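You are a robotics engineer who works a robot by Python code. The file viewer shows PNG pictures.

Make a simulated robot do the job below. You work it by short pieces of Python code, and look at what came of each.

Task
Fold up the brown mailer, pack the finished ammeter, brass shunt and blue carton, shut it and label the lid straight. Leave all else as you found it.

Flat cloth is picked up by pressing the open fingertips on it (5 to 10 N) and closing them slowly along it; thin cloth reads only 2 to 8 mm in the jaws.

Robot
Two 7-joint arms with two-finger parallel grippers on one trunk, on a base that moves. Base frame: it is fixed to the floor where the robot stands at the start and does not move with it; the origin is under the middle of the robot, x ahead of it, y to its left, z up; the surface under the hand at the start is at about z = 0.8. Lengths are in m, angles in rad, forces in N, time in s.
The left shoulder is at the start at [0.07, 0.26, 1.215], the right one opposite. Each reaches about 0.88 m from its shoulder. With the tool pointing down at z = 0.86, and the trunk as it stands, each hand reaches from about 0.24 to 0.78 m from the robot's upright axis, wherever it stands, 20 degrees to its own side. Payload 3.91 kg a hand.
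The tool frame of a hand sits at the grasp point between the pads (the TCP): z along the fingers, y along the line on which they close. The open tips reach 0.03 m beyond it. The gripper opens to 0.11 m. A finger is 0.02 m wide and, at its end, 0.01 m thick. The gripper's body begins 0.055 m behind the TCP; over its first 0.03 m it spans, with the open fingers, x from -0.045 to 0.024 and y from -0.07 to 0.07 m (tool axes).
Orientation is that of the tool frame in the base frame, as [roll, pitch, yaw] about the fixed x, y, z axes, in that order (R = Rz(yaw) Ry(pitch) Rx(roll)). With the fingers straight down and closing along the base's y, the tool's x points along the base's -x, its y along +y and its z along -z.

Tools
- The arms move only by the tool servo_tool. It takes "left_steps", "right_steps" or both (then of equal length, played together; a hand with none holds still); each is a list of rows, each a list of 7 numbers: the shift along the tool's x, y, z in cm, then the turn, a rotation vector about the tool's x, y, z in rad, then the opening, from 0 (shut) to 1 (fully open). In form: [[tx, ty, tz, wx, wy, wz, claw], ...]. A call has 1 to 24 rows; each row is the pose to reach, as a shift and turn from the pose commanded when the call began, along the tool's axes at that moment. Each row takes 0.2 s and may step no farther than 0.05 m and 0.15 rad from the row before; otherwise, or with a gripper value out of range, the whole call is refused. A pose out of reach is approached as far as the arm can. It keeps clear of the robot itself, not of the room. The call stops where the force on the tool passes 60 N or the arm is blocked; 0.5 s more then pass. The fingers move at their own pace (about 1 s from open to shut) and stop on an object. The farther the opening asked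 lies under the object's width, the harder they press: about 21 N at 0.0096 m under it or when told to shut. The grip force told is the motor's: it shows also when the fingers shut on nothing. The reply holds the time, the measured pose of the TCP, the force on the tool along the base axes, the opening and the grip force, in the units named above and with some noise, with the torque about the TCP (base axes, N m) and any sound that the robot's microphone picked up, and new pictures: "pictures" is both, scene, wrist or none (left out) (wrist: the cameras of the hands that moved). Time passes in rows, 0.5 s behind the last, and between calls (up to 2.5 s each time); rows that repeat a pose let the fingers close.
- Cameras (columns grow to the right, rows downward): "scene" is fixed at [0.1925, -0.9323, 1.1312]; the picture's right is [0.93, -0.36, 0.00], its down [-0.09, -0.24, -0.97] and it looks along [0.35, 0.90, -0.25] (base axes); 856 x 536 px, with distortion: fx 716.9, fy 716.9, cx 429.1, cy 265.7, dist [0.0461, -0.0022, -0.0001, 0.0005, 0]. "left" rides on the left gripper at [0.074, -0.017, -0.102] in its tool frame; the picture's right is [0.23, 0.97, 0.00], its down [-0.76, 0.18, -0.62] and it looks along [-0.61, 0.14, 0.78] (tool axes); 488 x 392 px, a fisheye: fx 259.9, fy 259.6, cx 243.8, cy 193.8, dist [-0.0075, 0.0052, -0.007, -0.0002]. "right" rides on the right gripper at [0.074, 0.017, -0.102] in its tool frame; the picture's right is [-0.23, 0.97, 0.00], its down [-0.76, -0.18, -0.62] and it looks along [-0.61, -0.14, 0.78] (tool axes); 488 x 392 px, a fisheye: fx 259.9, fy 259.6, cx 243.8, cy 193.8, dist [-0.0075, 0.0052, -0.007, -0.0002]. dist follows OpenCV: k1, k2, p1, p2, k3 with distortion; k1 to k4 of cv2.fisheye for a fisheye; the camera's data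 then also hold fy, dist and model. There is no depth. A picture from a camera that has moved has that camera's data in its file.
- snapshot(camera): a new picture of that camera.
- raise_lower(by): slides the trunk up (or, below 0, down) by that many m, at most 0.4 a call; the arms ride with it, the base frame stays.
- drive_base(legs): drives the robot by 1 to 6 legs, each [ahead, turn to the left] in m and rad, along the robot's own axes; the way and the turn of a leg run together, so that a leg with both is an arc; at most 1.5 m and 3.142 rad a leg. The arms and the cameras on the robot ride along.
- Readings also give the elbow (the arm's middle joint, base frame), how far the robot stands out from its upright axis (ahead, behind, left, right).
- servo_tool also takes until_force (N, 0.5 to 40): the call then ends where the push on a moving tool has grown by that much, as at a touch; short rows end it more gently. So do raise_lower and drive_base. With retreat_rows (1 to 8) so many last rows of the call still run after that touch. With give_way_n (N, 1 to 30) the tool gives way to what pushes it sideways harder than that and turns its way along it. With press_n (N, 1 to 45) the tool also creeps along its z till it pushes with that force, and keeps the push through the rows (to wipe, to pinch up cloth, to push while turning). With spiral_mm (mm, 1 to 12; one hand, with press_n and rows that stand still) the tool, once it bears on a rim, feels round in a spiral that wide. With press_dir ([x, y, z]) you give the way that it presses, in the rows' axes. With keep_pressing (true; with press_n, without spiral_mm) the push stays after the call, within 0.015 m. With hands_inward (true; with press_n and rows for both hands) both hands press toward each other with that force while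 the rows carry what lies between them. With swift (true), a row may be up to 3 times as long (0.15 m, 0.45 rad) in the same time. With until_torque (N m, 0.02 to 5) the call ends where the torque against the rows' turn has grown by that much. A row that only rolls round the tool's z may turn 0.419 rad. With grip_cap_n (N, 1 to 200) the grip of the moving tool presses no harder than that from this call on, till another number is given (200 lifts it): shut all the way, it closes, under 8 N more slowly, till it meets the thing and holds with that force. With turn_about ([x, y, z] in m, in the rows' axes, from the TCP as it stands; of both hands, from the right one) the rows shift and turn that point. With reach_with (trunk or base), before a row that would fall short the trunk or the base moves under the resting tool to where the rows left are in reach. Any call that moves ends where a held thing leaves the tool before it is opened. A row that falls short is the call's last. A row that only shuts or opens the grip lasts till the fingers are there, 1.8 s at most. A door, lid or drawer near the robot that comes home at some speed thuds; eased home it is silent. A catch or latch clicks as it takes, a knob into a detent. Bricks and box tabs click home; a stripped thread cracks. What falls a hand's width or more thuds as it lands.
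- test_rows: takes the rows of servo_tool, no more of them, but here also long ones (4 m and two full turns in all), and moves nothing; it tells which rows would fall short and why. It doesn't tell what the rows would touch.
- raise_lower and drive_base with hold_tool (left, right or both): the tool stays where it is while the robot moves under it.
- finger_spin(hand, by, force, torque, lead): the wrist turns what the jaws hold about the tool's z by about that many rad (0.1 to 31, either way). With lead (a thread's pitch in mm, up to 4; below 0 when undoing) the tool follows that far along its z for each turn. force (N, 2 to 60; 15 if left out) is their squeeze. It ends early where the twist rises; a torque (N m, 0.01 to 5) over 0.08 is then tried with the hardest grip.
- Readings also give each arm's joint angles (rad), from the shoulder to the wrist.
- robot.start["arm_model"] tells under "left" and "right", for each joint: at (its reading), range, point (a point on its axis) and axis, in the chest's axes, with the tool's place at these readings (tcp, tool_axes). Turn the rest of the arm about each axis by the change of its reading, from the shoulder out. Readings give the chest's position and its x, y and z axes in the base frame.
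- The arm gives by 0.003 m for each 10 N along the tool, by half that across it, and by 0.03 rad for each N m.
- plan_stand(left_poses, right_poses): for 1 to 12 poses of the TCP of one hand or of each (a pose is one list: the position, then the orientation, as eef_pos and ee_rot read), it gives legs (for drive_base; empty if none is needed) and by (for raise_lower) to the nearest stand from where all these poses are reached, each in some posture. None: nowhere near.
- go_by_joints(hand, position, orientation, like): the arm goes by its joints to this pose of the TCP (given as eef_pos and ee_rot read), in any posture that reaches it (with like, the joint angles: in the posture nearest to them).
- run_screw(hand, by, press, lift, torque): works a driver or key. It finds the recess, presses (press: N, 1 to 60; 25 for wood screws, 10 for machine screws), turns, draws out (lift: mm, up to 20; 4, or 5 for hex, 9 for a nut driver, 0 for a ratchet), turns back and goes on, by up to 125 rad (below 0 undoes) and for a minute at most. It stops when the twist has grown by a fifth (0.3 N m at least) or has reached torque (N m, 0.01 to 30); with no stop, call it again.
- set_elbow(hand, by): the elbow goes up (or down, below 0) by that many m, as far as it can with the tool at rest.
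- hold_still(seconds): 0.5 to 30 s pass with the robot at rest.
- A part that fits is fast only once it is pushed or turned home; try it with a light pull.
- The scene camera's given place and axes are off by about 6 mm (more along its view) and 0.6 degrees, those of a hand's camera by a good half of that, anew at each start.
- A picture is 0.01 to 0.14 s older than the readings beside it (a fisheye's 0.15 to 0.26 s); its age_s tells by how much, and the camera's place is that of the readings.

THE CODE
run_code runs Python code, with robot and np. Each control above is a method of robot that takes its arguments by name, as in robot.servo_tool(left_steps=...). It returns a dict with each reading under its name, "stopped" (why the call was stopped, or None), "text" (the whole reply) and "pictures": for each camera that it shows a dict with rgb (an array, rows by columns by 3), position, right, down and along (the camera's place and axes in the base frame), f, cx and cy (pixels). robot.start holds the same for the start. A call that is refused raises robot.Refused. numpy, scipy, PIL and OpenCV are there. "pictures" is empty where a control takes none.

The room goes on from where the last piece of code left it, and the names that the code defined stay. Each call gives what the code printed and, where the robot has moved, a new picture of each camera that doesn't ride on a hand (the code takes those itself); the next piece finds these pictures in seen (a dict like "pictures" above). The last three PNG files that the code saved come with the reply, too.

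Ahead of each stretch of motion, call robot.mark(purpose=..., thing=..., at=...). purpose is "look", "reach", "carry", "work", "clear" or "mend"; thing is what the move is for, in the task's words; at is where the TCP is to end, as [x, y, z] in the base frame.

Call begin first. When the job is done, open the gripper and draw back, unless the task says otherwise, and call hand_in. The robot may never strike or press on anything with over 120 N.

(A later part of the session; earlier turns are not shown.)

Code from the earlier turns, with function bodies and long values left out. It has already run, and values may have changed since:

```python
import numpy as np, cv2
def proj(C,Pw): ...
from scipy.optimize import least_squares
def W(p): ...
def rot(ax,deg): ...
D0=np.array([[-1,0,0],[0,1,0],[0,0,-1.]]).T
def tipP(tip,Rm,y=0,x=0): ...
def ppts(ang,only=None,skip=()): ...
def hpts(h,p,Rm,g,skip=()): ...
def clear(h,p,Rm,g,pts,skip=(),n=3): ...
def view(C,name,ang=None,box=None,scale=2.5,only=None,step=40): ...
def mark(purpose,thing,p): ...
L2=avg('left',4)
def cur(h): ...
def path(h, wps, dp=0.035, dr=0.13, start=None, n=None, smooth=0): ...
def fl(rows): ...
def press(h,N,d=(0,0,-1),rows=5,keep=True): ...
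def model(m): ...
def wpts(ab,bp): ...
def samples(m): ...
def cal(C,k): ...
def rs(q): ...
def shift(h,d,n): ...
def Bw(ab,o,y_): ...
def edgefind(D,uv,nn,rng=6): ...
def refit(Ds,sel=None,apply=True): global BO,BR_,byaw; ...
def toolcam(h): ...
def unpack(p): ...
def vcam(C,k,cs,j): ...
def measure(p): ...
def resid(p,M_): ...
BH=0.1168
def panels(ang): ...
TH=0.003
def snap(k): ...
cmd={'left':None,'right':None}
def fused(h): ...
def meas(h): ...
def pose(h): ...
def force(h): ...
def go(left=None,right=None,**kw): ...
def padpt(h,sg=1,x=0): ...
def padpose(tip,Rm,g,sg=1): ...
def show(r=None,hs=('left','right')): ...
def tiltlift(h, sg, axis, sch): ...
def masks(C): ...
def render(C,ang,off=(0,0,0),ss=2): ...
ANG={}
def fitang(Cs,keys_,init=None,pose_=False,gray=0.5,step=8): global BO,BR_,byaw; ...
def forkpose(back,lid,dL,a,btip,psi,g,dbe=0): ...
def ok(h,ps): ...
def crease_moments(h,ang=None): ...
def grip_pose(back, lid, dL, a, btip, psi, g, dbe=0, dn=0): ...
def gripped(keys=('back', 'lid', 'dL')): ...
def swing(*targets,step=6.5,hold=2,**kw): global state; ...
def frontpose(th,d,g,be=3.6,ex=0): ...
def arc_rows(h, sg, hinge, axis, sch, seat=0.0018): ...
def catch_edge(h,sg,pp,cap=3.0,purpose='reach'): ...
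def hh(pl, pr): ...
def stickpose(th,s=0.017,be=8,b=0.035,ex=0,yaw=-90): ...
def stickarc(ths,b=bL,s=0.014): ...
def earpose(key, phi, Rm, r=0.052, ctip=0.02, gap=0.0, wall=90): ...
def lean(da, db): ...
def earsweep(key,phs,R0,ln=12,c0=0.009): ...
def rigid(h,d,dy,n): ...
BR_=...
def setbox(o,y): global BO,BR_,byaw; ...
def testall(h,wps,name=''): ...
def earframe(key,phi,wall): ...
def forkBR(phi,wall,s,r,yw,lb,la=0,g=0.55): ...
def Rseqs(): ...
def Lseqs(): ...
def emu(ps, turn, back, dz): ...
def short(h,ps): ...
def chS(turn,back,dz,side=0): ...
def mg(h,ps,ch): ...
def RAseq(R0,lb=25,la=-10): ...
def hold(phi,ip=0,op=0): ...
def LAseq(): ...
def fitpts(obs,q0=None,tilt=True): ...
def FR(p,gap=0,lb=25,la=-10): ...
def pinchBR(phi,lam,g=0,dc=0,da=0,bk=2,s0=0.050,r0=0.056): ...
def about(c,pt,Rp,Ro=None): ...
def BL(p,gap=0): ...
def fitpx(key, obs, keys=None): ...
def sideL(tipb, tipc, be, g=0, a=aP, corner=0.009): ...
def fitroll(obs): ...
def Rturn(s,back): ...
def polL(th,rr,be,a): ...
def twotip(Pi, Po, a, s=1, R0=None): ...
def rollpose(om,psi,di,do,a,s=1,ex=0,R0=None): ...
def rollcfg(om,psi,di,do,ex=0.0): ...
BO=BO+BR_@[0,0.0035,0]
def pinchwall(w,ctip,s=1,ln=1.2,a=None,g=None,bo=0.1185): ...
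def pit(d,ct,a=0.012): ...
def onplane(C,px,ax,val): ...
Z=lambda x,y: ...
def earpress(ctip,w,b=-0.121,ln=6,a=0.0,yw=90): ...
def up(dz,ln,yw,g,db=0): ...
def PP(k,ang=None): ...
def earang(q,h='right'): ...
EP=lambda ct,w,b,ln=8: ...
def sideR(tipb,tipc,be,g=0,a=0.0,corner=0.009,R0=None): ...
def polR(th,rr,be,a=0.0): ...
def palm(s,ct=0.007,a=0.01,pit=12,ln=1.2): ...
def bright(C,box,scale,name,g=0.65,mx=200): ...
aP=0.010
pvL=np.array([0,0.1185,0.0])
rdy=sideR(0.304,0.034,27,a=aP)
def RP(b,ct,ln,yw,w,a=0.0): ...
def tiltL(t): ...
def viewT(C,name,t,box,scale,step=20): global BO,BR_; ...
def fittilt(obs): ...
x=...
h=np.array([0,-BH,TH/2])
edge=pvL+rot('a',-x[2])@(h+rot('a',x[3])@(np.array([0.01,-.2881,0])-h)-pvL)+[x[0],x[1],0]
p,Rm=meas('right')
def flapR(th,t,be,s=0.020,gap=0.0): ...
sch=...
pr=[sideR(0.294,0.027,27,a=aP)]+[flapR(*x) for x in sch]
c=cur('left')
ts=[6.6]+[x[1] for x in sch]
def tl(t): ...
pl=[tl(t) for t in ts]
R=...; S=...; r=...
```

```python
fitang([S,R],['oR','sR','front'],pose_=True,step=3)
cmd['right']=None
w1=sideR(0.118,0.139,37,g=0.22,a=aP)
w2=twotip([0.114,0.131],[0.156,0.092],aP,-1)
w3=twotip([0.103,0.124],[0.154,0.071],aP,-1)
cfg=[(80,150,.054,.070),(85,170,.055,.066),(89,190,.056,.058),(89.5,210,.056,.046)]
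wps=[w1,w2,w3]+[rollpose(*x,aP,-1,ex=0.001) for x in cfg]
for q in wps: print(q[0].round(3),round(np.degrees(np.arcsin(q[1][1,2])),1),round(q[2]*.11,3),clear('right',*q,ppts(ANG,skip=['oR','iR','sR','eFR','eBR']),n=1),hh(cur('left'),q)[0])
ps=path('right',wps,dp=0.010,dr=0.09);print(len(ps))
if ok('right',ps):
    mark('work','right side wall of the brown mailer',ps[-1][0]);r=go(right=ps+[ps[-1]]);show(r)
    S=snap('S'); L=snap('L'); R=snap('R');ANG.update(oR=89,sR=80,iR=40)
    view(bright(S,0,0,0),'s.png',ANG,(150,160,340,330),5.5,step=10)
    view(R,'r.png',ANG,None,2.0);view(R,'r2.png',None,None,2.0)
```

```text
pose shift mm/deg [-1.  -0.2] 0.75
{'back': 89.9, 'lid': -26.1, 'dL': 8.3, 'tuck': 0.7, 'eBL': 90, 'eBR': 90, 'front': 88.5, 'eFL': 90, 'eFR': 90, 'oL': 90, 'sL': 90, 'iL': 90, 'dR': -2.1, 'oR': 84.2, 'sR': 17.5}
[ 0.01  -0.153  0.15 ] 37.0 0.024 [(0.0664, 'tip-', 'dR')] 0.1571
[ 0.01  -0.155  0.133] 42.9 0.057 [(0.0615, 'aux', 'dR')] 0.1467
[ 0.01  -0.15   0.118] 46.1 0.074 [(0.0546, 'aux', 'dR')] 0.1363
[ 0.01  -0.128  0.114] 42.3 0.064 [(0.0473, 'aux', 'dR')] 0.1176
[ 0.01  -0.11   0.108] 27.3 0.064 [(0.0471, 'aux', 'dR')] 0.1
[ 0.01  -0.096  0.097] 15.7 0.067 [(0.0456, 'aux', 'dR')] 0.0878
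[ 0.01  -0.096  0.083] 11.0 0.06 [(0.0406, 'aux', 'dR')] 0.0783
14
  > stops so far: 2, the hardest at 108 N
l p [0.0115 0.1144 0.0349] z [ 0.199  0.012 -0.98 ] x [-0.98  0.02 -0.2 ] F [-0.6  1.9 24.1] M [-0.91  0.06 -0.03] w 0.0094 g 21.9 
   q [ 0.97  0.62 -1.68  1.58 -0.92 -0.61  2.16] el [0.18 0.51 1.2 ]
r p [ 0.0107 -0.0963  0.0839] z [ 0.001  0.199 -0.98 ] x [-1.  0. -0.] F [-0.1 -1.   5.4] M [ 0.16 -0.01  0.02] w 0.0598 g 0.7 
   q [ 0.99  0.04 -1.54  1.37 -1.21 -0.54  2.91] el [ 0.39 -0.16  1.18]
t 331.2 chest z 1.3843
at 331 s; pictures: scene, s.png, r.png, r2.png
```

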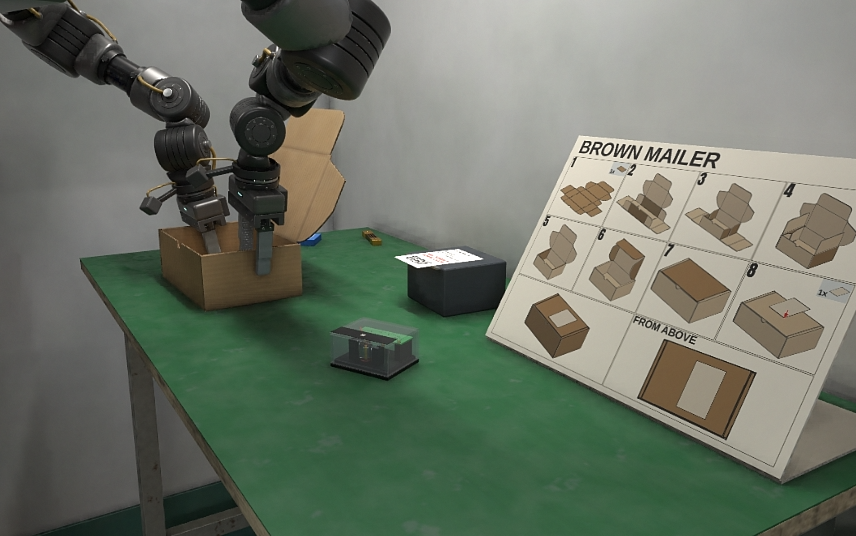

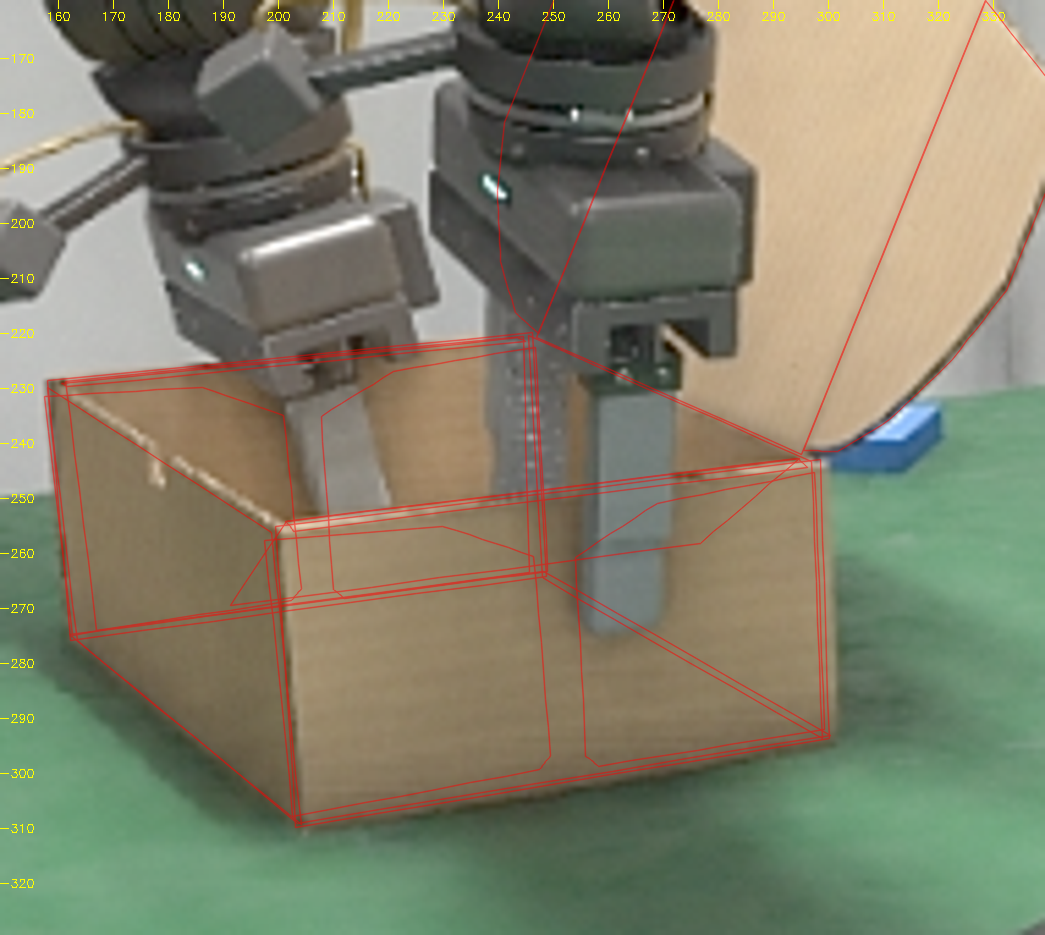

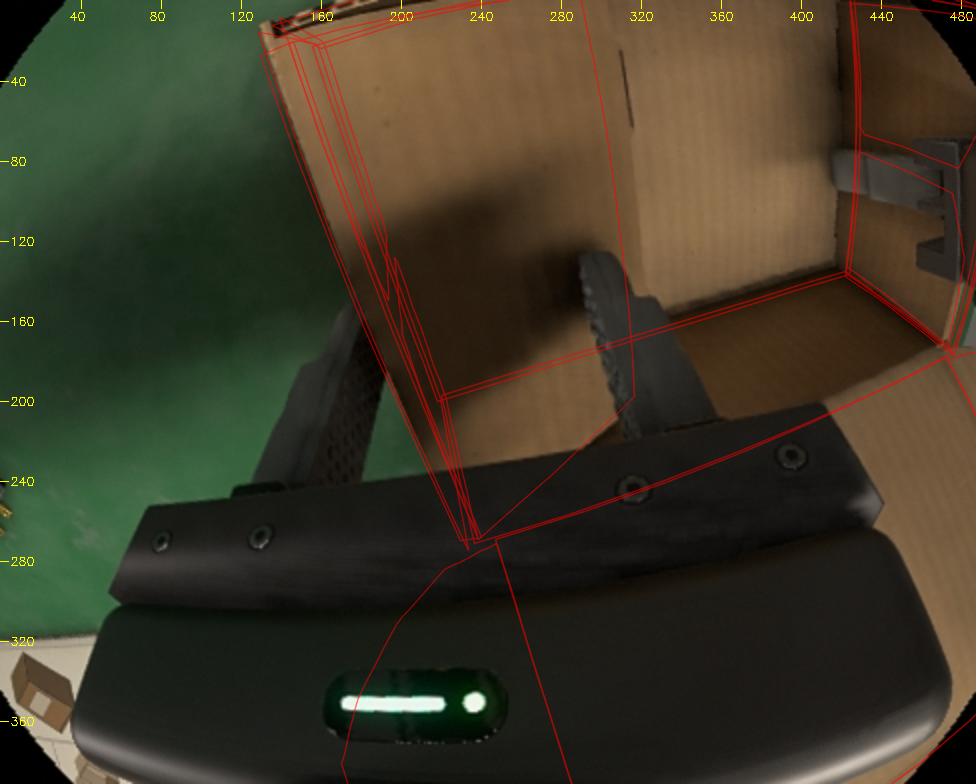

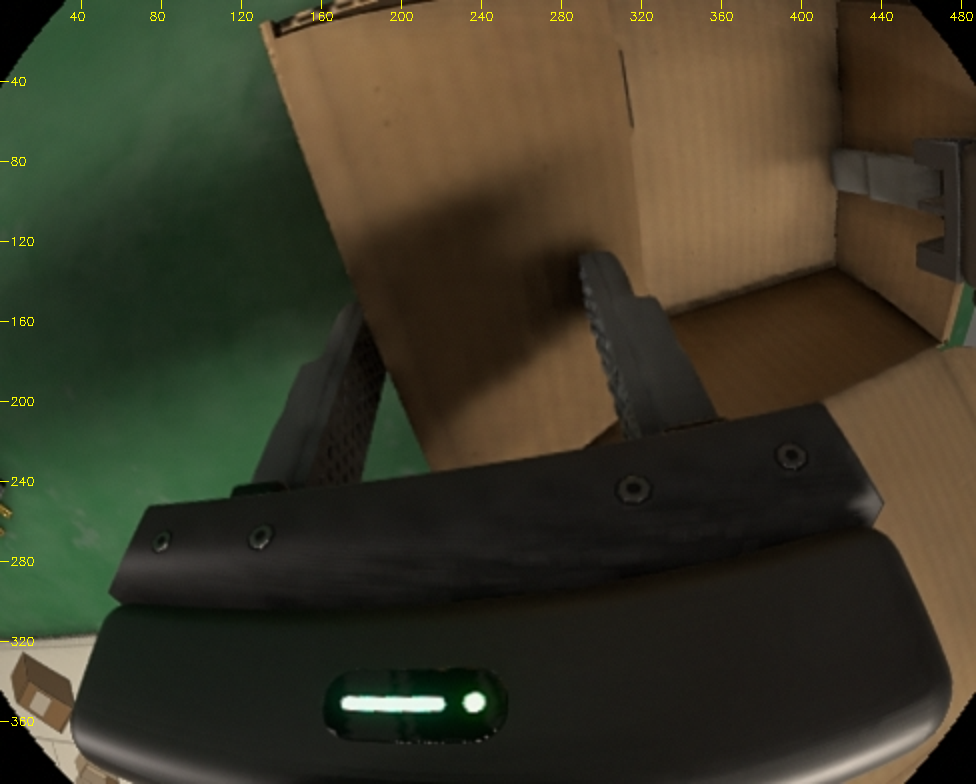

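```python
cfg=[(90,225,.060,.037),(90,238,.064,.028),(90,249,.068,.021),(90,257,.068,.019)]
wps=[rollpose(*x,aP,-1,ex=0.0005) for x in cfg]
for q in wps: print(q[0].round(4),round(np.degrees(np.arcsin(q[1][1,2])),1),round(q[2]*.11,3),hh(cur('left'),q)[0])
ps=path('right',wps,dp=0.007,dr=0.06);print(len(ps))
if ok('right',ps):
    mark('work','right side wall of the brown mailer',ps[-1][0]);r=go(right=ps+[ps[-1]],until_force=14);show(r);print(padpt('right',1),padpt('right',-1))
    S=snap('S'); L=snap('L'); R=snap('R');ANG.update(oR=90,sR=88,iR=79)
    view(bright(S,0,0,0),'s.png',ANG,(150,160,340,330),5.5,step=10)
    view(R,'r.png',ANG,None,2.0);view(R,'r2.png',None,None,2.0)
```

```text
[ 0.01   -0.0958  0.0712] 6.2 0.053 0.0723
[ 0.01   -0.0985  0.0607] 3.4 0.044 0.0724
[ 0.01   -0.1015  0.0526] 0.2 0.035 0.0718
[ 0.01   -0.1049  0.0501] -1.9 0.026 0.0717
6
  > stops so far: 2, the hardest at 108 N
  > stopped in row 5 (right hand): the force on the tool changed by as much as was asked; the commanded pose now lies on the row's line, as far along as the tool got
l p [0.0125 0.1171 0.0359] z [ 0.195  0.004 -0.981] x [-0.98  0.01 -0.19] F [0.8 2.6 2.9] M [-0.31  0.2   0.03] w 0.0094 g 20.7 
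   q [ 0.97  0.63 -1.67  1.59 -0.92 -0.6   2.15] el [0.18 0.52 1.2 ]
r p [ 0.0105 -0.0983  0.0607] z [-0.002  0.046 -0.999] x [-1.  0.  0.] F [-0.5 -1.9  0.1] M [-0.   -0.02 -0.03] w 0.0383 g 3.2 
   q [ 0.99 -0.07 -1.59  1.18 -1.3  -0.53  2.92] el [ 0.38 -0.12  1.18]
t 332.9 chest z 1.3837
[ 0.0105 -0.0772  0.0317] [ 0.0104 -0.1167  0.0299]
at 333 s; pictures: scene, s.png, r.png, r2.png
```

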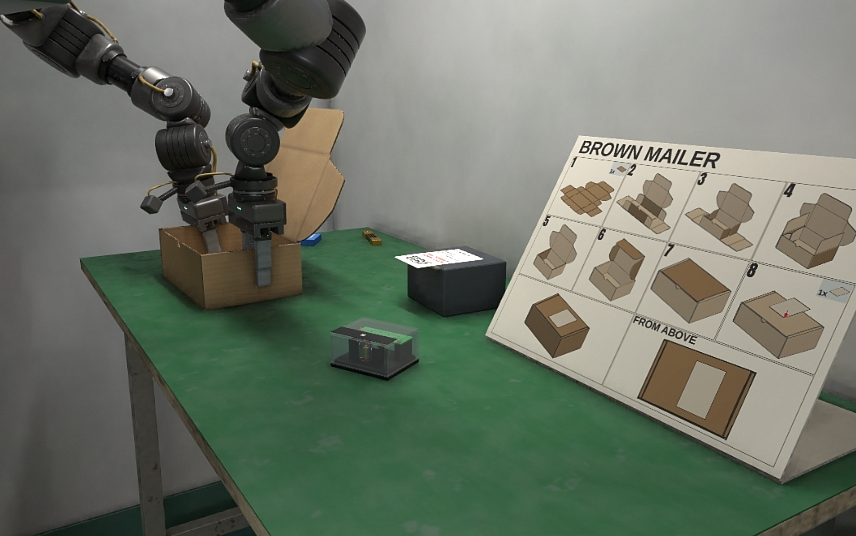

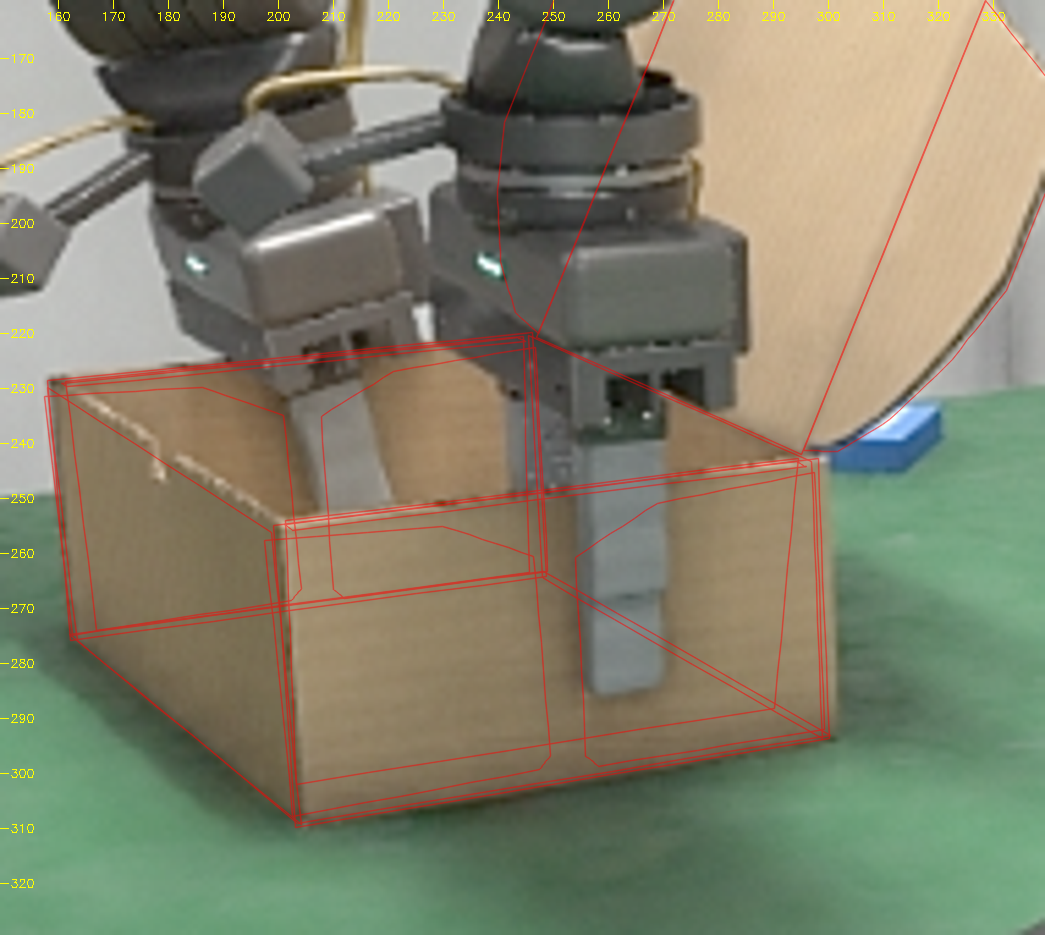

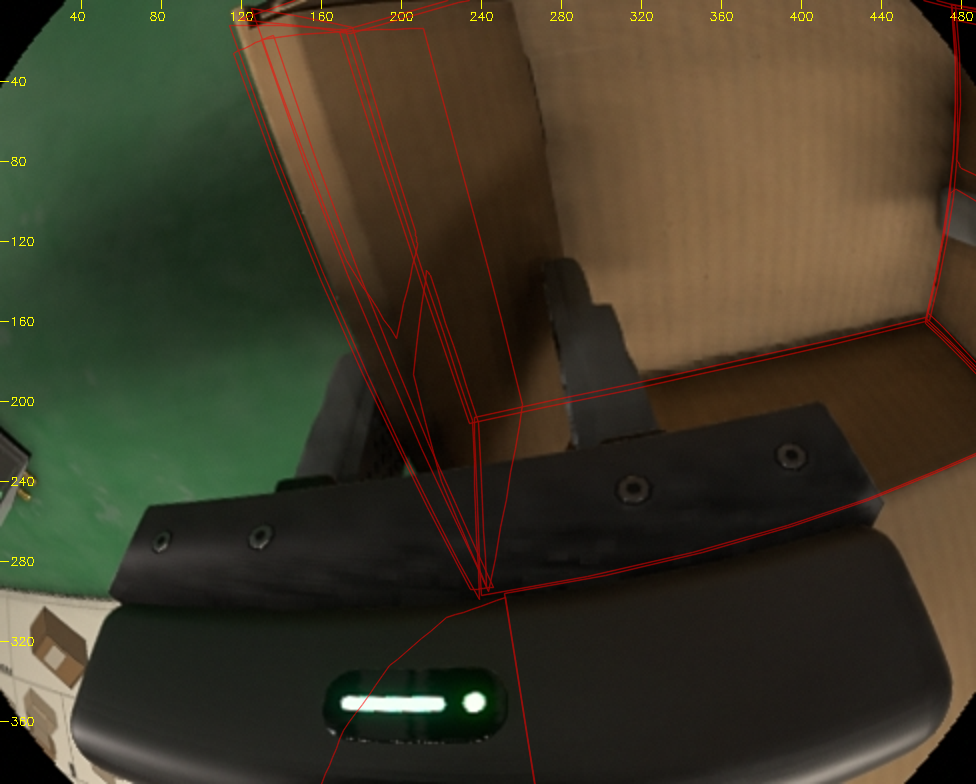

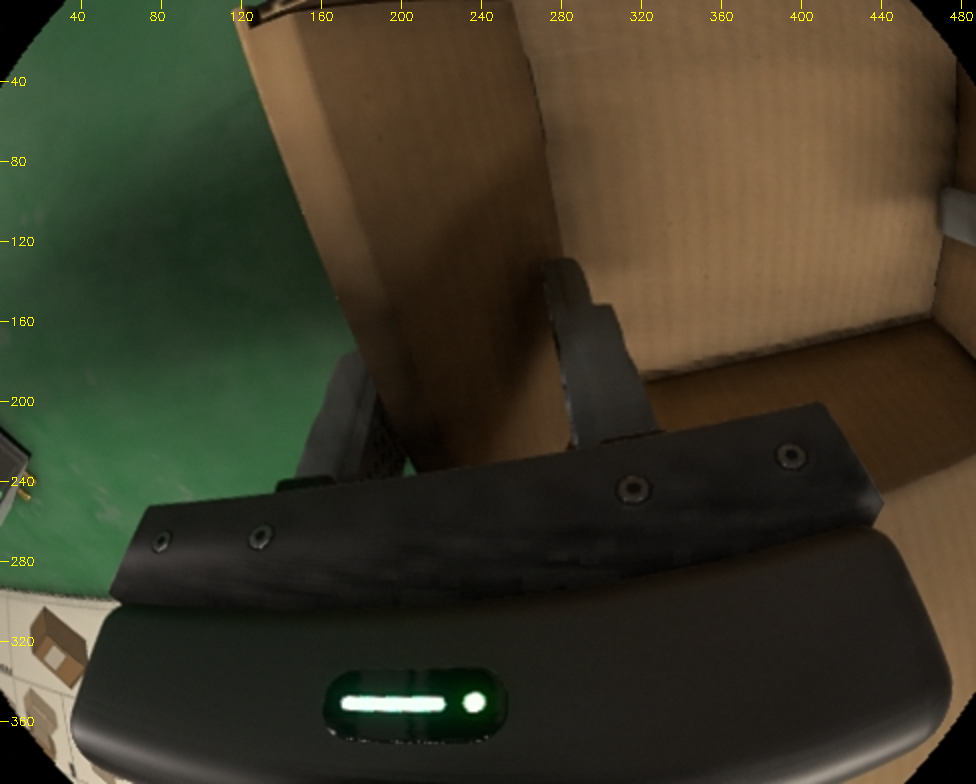

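```python
BO=BO+BR_@[0,0.0012,0];cmd['right']=None;cmd['left']=None
ps=[rollpose(90,244,.066,.025,aP,-1,ex=0.001),rollpose(90,251,.068,.021,aP,-1,ex=0.001),rollpose(90,257,.068,.019,aP,-1,ex=0.001)]
ps+=[pinchwall(.022,.018,-1,ln=0.5),pinchwall(.017,.017,-1,ln=0.5),pinchwall(.013,.017,-1,ln=0.5),pinchwall(.0105,.017,-1,ln=0.5,g=0.06),pinchwall(.010,.017,-1,ln=0.5,g=0),pinchwall(.010,.017,-1,ln=0.5,g=0)]
print([q[0].round(4) for q in ps])
if ok('right',ps):
    mark('work','right side wall of the brown mailer',ps[-1][0]);r=go(right=ps);show(r);print(padpt('right',1),padpt('right',-1))
    S=snap('S'); L=snap('L'); R=snap('R');ANG.update(oR=90,sR=90,iR=90)
    view(bright(S,0,0,0),'s.png',ANG,(150,160,340,330),5.5,step=10)
    view(R,'r2.png',None,None,2.2)
```

```text
[array([ 0.01  , -0.0997,  0.0567]), array([ 0.01  , -0.1021,  0.0521]), array([ 0.01  , -0.1052,  0.0501]), array([ 0.01  , -0.1077,  0.048 ]), array([ 0.01  , -0.1102,  0.047 ]), array([ 0.01  , -0.1122,  0.047 ]), array([ 0.01  , -0.1134,  0.047 ]), array([ 0.01  , -0.1137,  0.047 ]), array([ 0.01  , -0.1137,  0.047 ])]
  > stops so far: 2, the hardest at 108 N
l p [0.0117 0.1162 0.0352] z [ 0.19   0.008 -0.982] x [-0.98  0.01 -0.19] F [0.3 2.9 5.6] M [-0.16  0.73  0.19] w 0.0094 g 20.9 
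   q [ 0.97  0.62 -1.67  1.58 -0.93 -0.6   2.16] el [0.18 0.51 1.2 ]
r p [ 0.0107 -0.106   0.0534] z [ 0.004  0.018 -1.   ] x [-1.  0. -0.] F [ 0.9  6.2 17. ] M [ 0.51 -0.05 -0.08] w 0.0244 g 17.5 
   q [ 0.98 -0.07 -1.6   1.16 -1.31 -0.54  2.91] el [ 0.37 -0.12  1.18]
t 334.8 chest z 1.3823
[ 0.0108 -0.0927  0.0236] [ 0.0108 -0.1183  0.0232]
at 335 s; pictures: scene, s.png, r2.png
```

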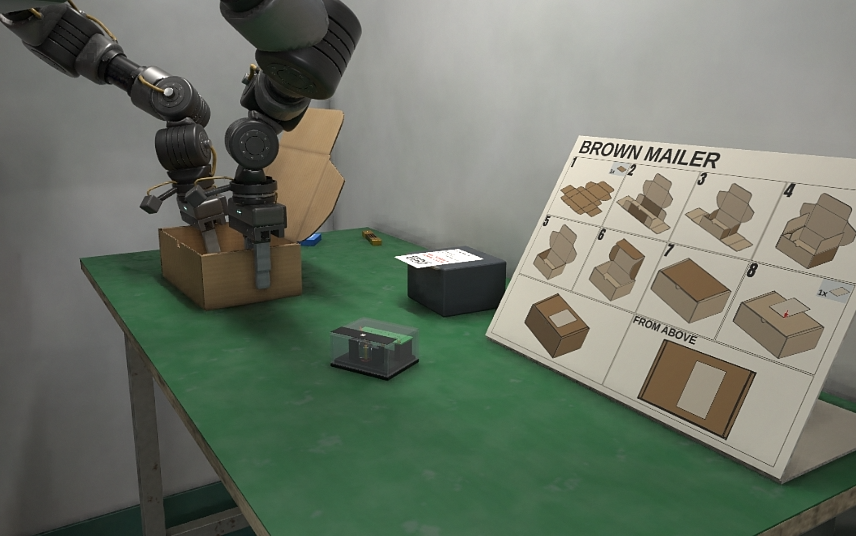

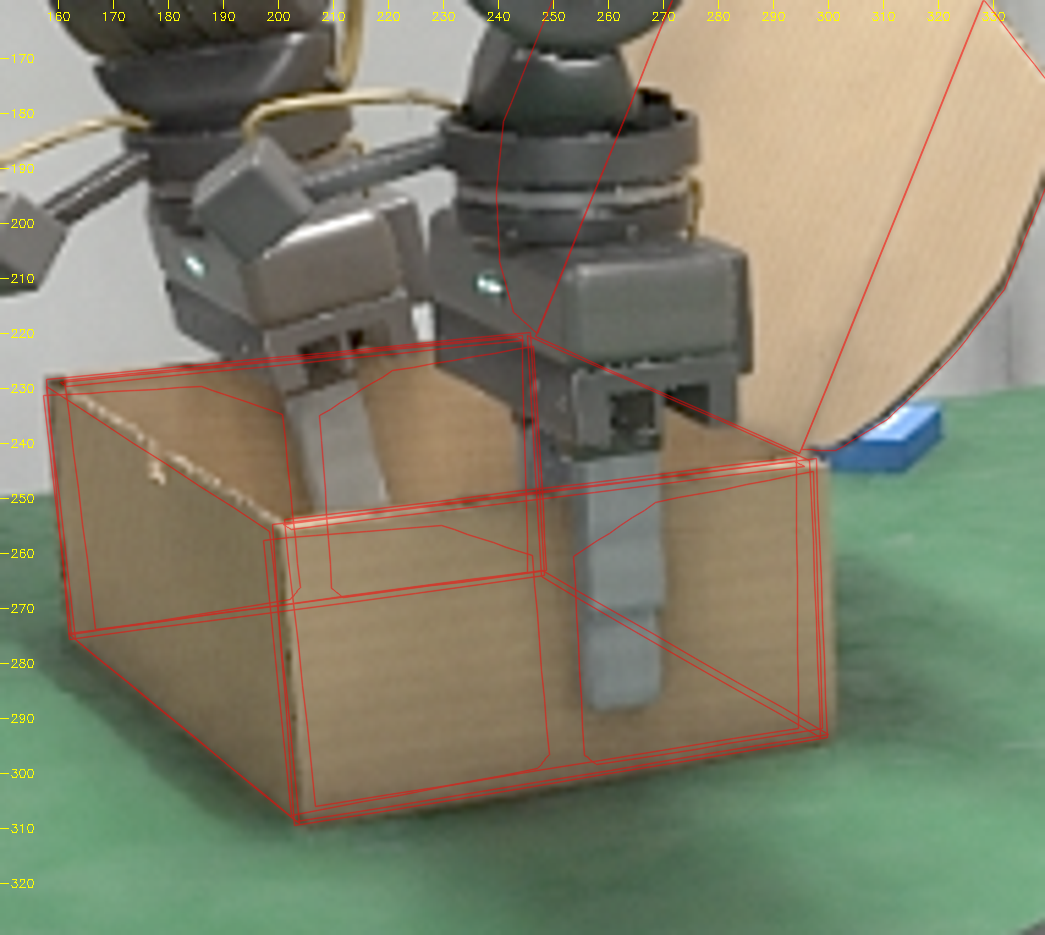

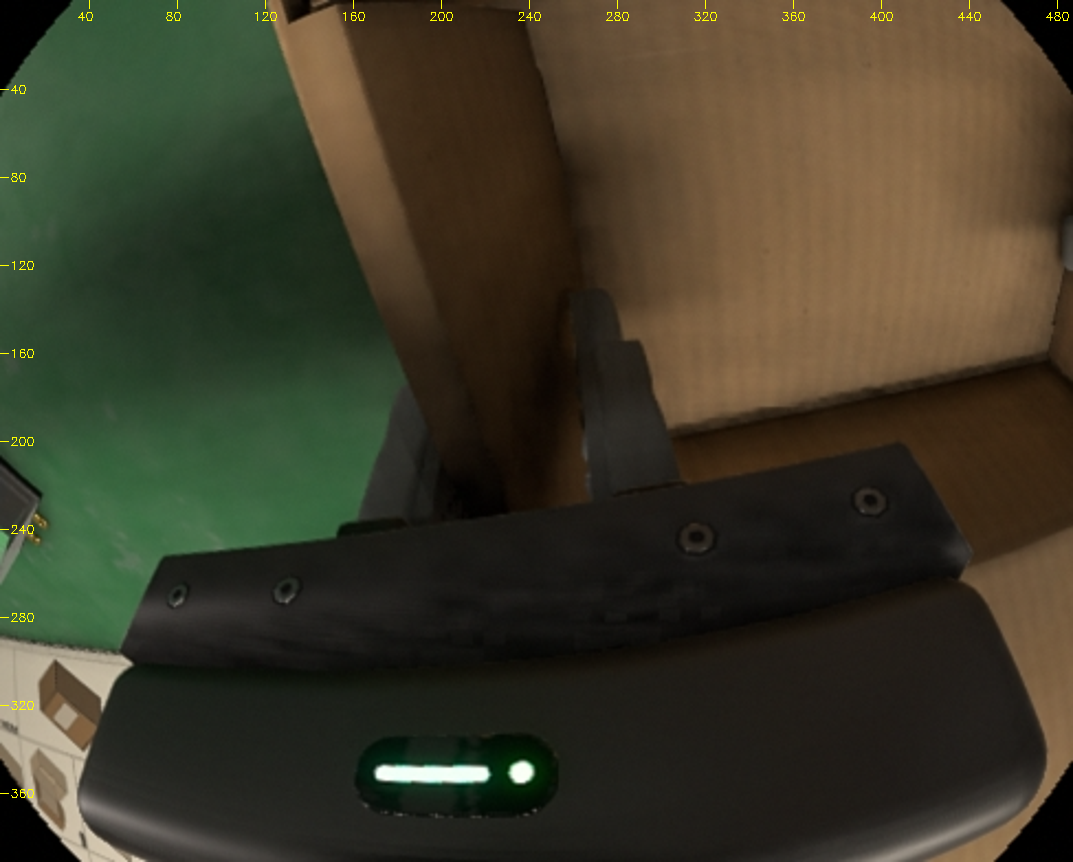

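```python
cmd['right']=(W(ps[-1][0]),BR_@ps[-1][1])
def PW(b,z,ln): return (np.array([aP,b,z]),rot('a',ln)@D0,0)
ps=[PW(-0.112,0.052,1.5),PW(-0.1125,0.055,3),PW(-0.1135,0.056,3.5),PW(-0.114,0.056,3),PW(-0.114,0.0555,1),PW(-0.114,0.0545,0),PW(-0.114,0.0545,0)]
if ok('right',ps):
    mark('work','right side wall of the brown mailer',ps[-1][0]);r=go(right=ps);show(r);print(padpt('right',1),padpt('right',-1))
    S=snap('S'); L=snap('L'); R=snap('R')
    view(bright(S,0,0,0),'s.png',ANG,(150,160,340,330),5.5,step=10)
    view(bright(R,0,0,0),'r2.png',None,None,2.2)
```

```text
> stops so far: 2, the hardest at 108 N
l p [0.0112 0.1159 0.0352] z [ 0.191  0.01  -0.981] x [-0.98  0.01 -0.19] F [0.7 1.8 6.1] M [-0.19  0.39  0.1 ] w 0.0094 g 20.6 
   q [ 0.97  0.62 -1.67  1.58 -0.93 -0.6   2.16] el [0.18 0.51 1.2 ]
r p [ 0.0116 -0.114   0.0558] z [ 0.002 -0.003 -1.   ] x [-1. -0. -0.] F [ 0.2 -2.9  6.3] M [-0.13  0.31  0.09] w 0.0088 g 21.0 
   q [ 0.98 -0.07 -1.6   1.16 -1.33 -0.54  2.92] el [ 0.37 -0.12  1.17]
t 337.0 chest z 1.384
[ 0.0116 -0.1091  0.0258] [ 0.0117 -0.1191  0.0258]
at 337 s; pictures: scene, s.png, r2.png
```

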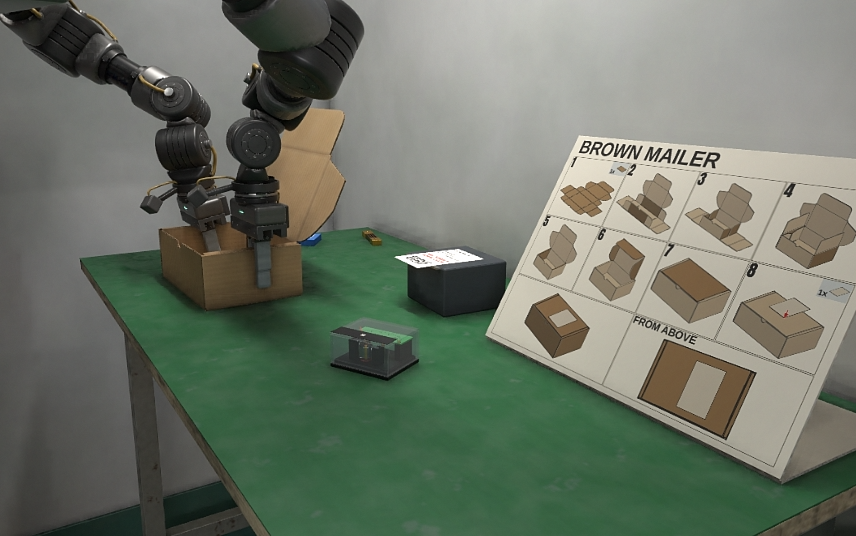

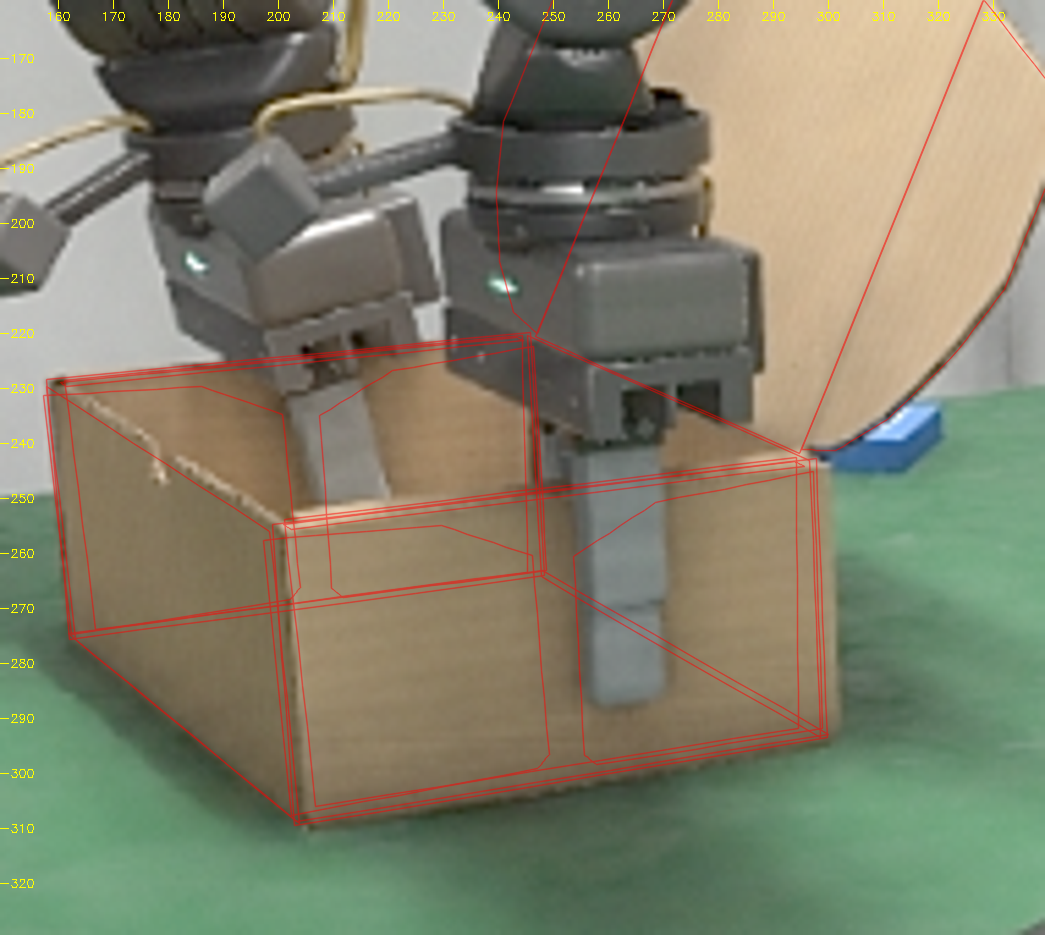

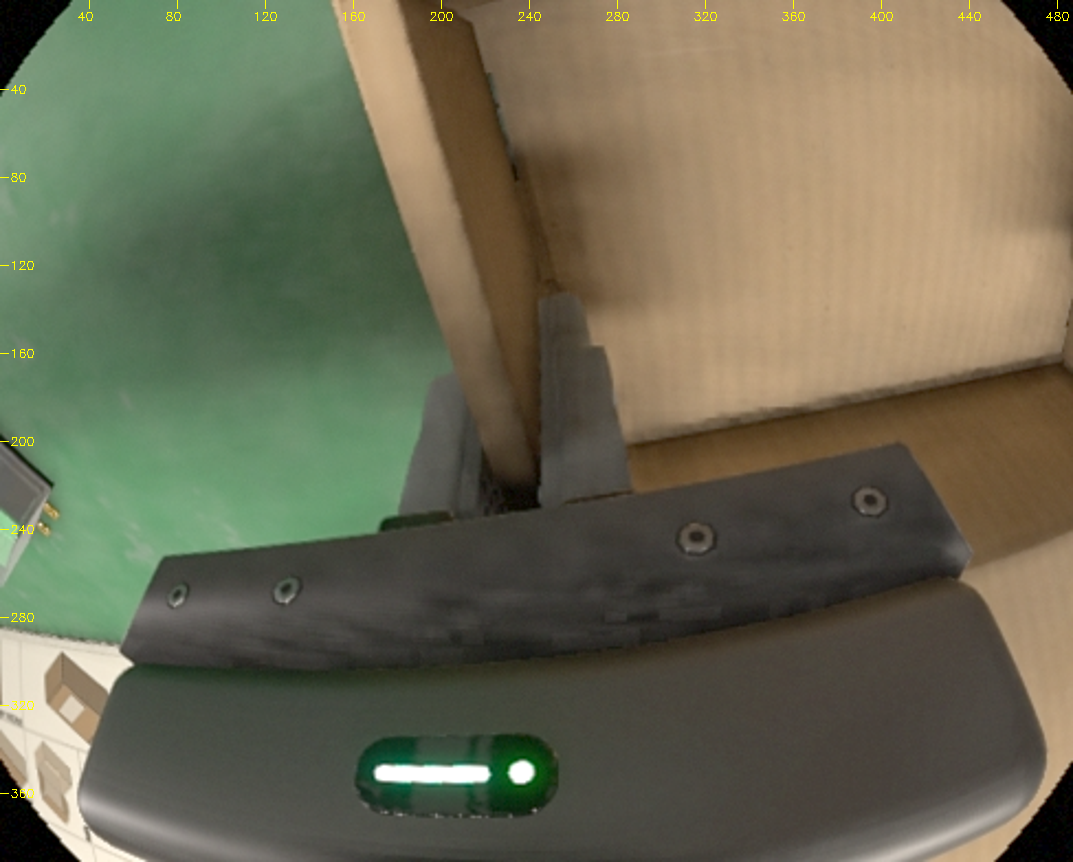

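```python
cmd['right']=None;c=cur('right');tp=c[0]+0.03*c[1][:,2]
def pit(d,ct,a=0.014):
    Rm=rot('b',-d)@c[1];return (tipP([tp[0]+(a-tp[0])*d/13,tp[1],ct],Rm),Rm,0)
ps=[pit(3,0.022),pit(7,0.018),pit(11,0.0145),pit(13,0.0125)]
print(clear('right',*ps[-1],ppts(ANG,skip=['oR','iR','eFR','eBR']),n=3),hh(cur('left'),ps[-1]))
if ok('right',ps+[pit(13,0.0)]):
    mark('work','right side wall of the brown mailer',pit(13,0.005)[0]);r=go(right=ps,grip_cap_n=10);show(r,['right'])
    r=press('right',26,rows=9,keep=True);show(r);print(padpt('right',1),padpt('right',-1))
    S=snap('S'); L=snap('L'); R=snap('R')
    view(bright(S,0,0,0),'s.png',ANG,(150,160,340,330),5.5,step=10)
    view(bright(R,0,0,0),'r2.png',None,None,2.2)
```

```text
[(-0.0056, 'fin+', 'sR'), (-0.0044, 'fin-', 'sR'), (0.0033, 'body', 'sR')] (0.0884, 'R:body', 'L:body')
  > heard: click, click
  > stops so far: 2, the hardest at 108 N
r p [ 0.0088 -0.1138  0.0444] z [ 0.224 -0.001 -0.974] x [-0.97  0.   -0.22] F [ 5.2 -3.8  9.4] M [-0.08  0.19 -0.06] w 0.0095 g 10.1 
   q [ 0.95 -0.07 -1.68  1.27 -1.28 -0.8   3.03] el [ 0.37 -0.12  1.16]
t 338.2 chest z 1.3839
  > right_still pressing with: 26
  > stops so far: 2, the hardest at 108 N
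l p [0.0108 0.1157 0.0357] z [ 0.195  0.007 -0.981] x [-0.98  0.01 -0.19] F [1.5 3.8 7. ] M [-0.16  1.11  0.19] w 0.0094 g 21.0 
   q [ 0.97  0.62 -1.67  1.58 -0.92 -0.6   2.15] el [0.18 0.51 1.2 ]
r p [ 0.0069 -0.114   0.0363] z [ 0.219 -0.003 -0.976] x [-0.98  0.   -0.22] F [ 1.6 -7.  25.1] M [-0.22  0.32 -0.18] w 0.0094 g 10.0 
   q [ 0.94 -0.07 -1.68  1.24 -1.25 -0.79  3.  ] el [ 0.36 -0.12  1.16]
t 340.1 chest z 1.383
[ 0.0135 -0.1088  0.007 ] [ 0.0134 -0.1194  0.0071]
at 340 s; pictures: scene, s.png, r2.png
```

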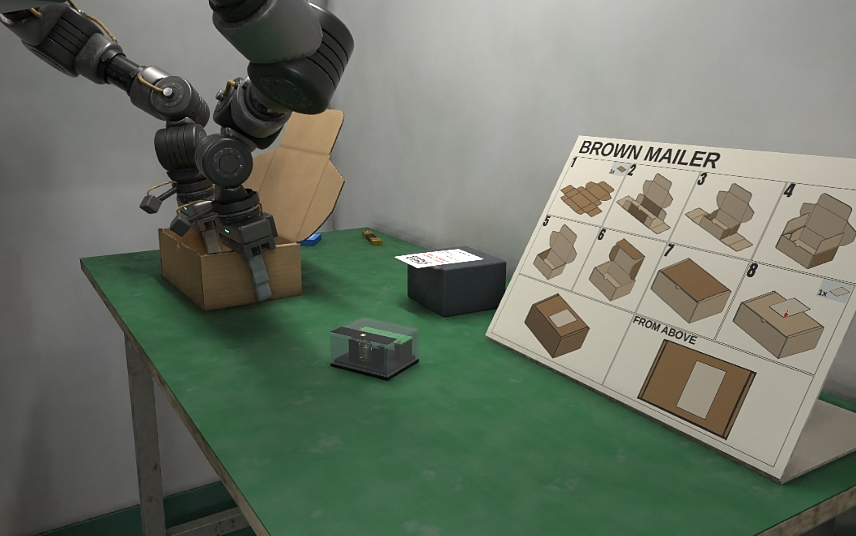

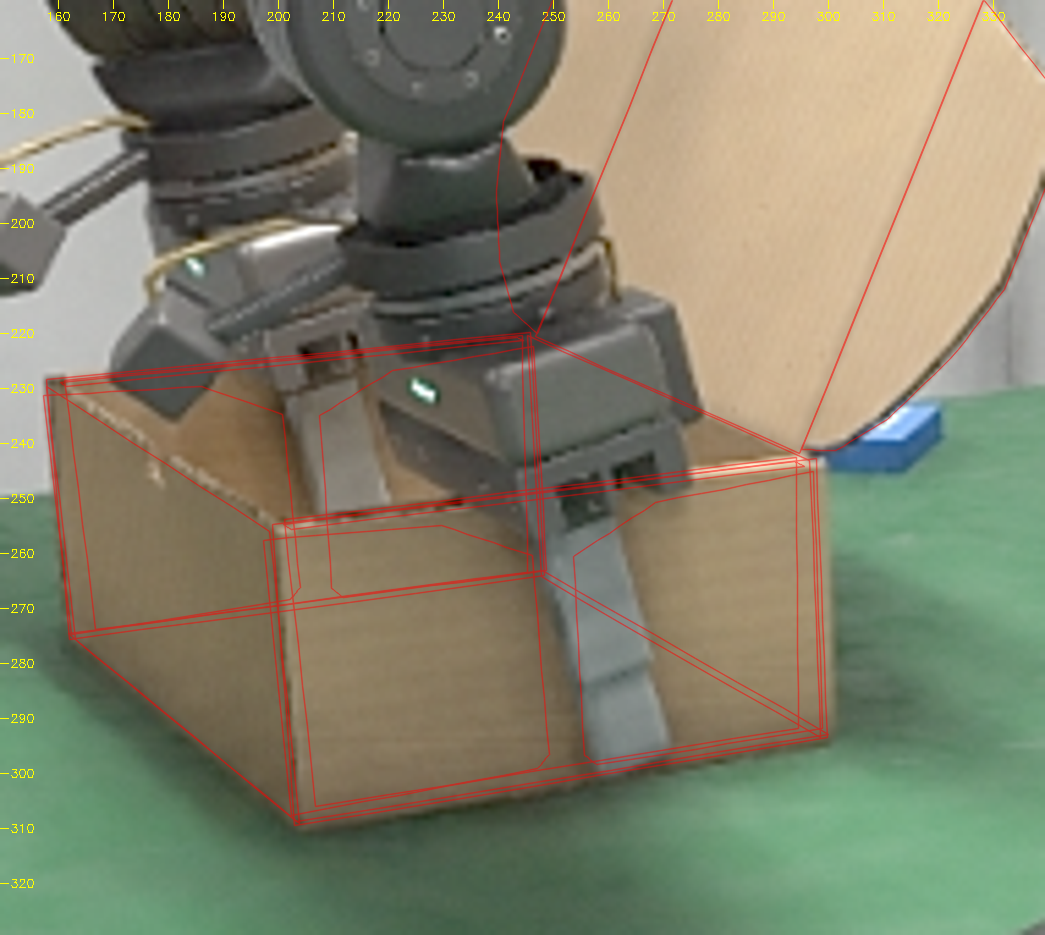

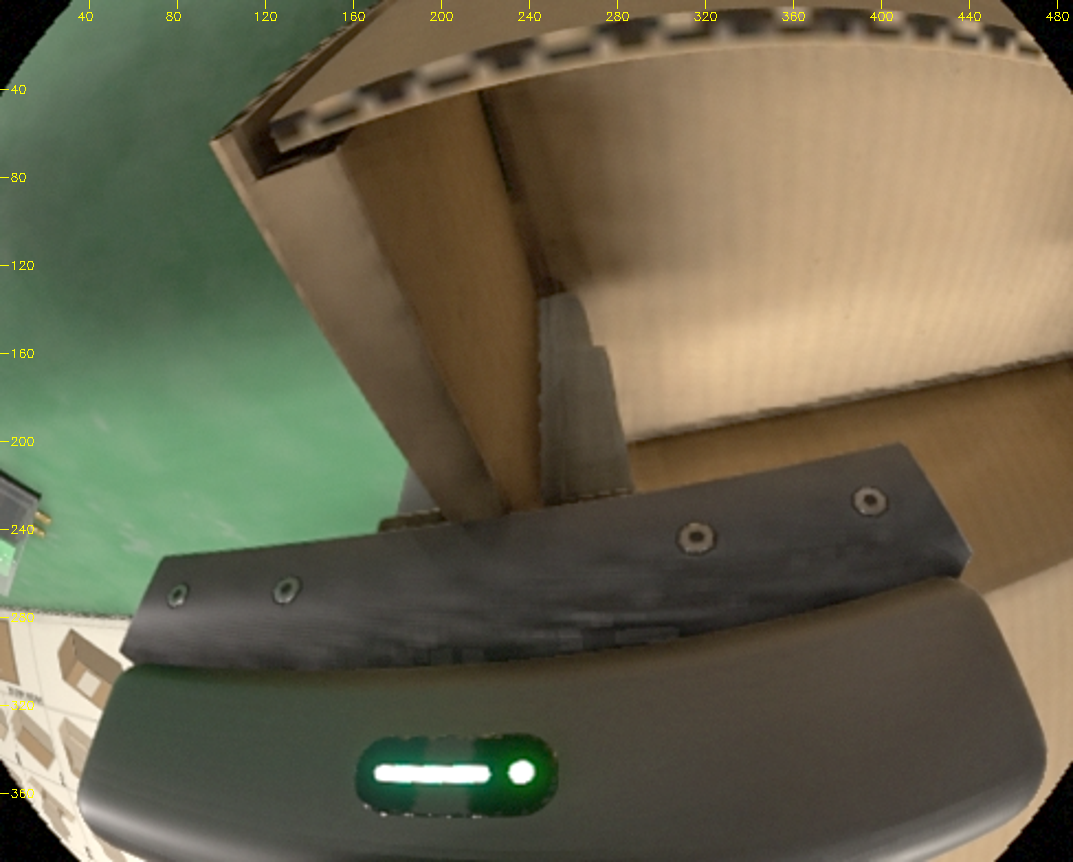

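```python
Ss=[snap('S') for _ in range(8)]
Sm=dict(Ss[0]);Sm['rgb']=np.mean([x['rgb'].astype(float) for x in Ss],0).round().astype(np.uint8)
view(Sm,'b.png',None,(480,125,856,490),3.4,step=40)
view(Sm,'i.png',None,(290,215,520,390),5.5,step=10)
view(cal(L2,'L'),'l2.png',None,None,2.4)
```

```text
at 340 s; pictures: b.png, i.png, l2.png
```

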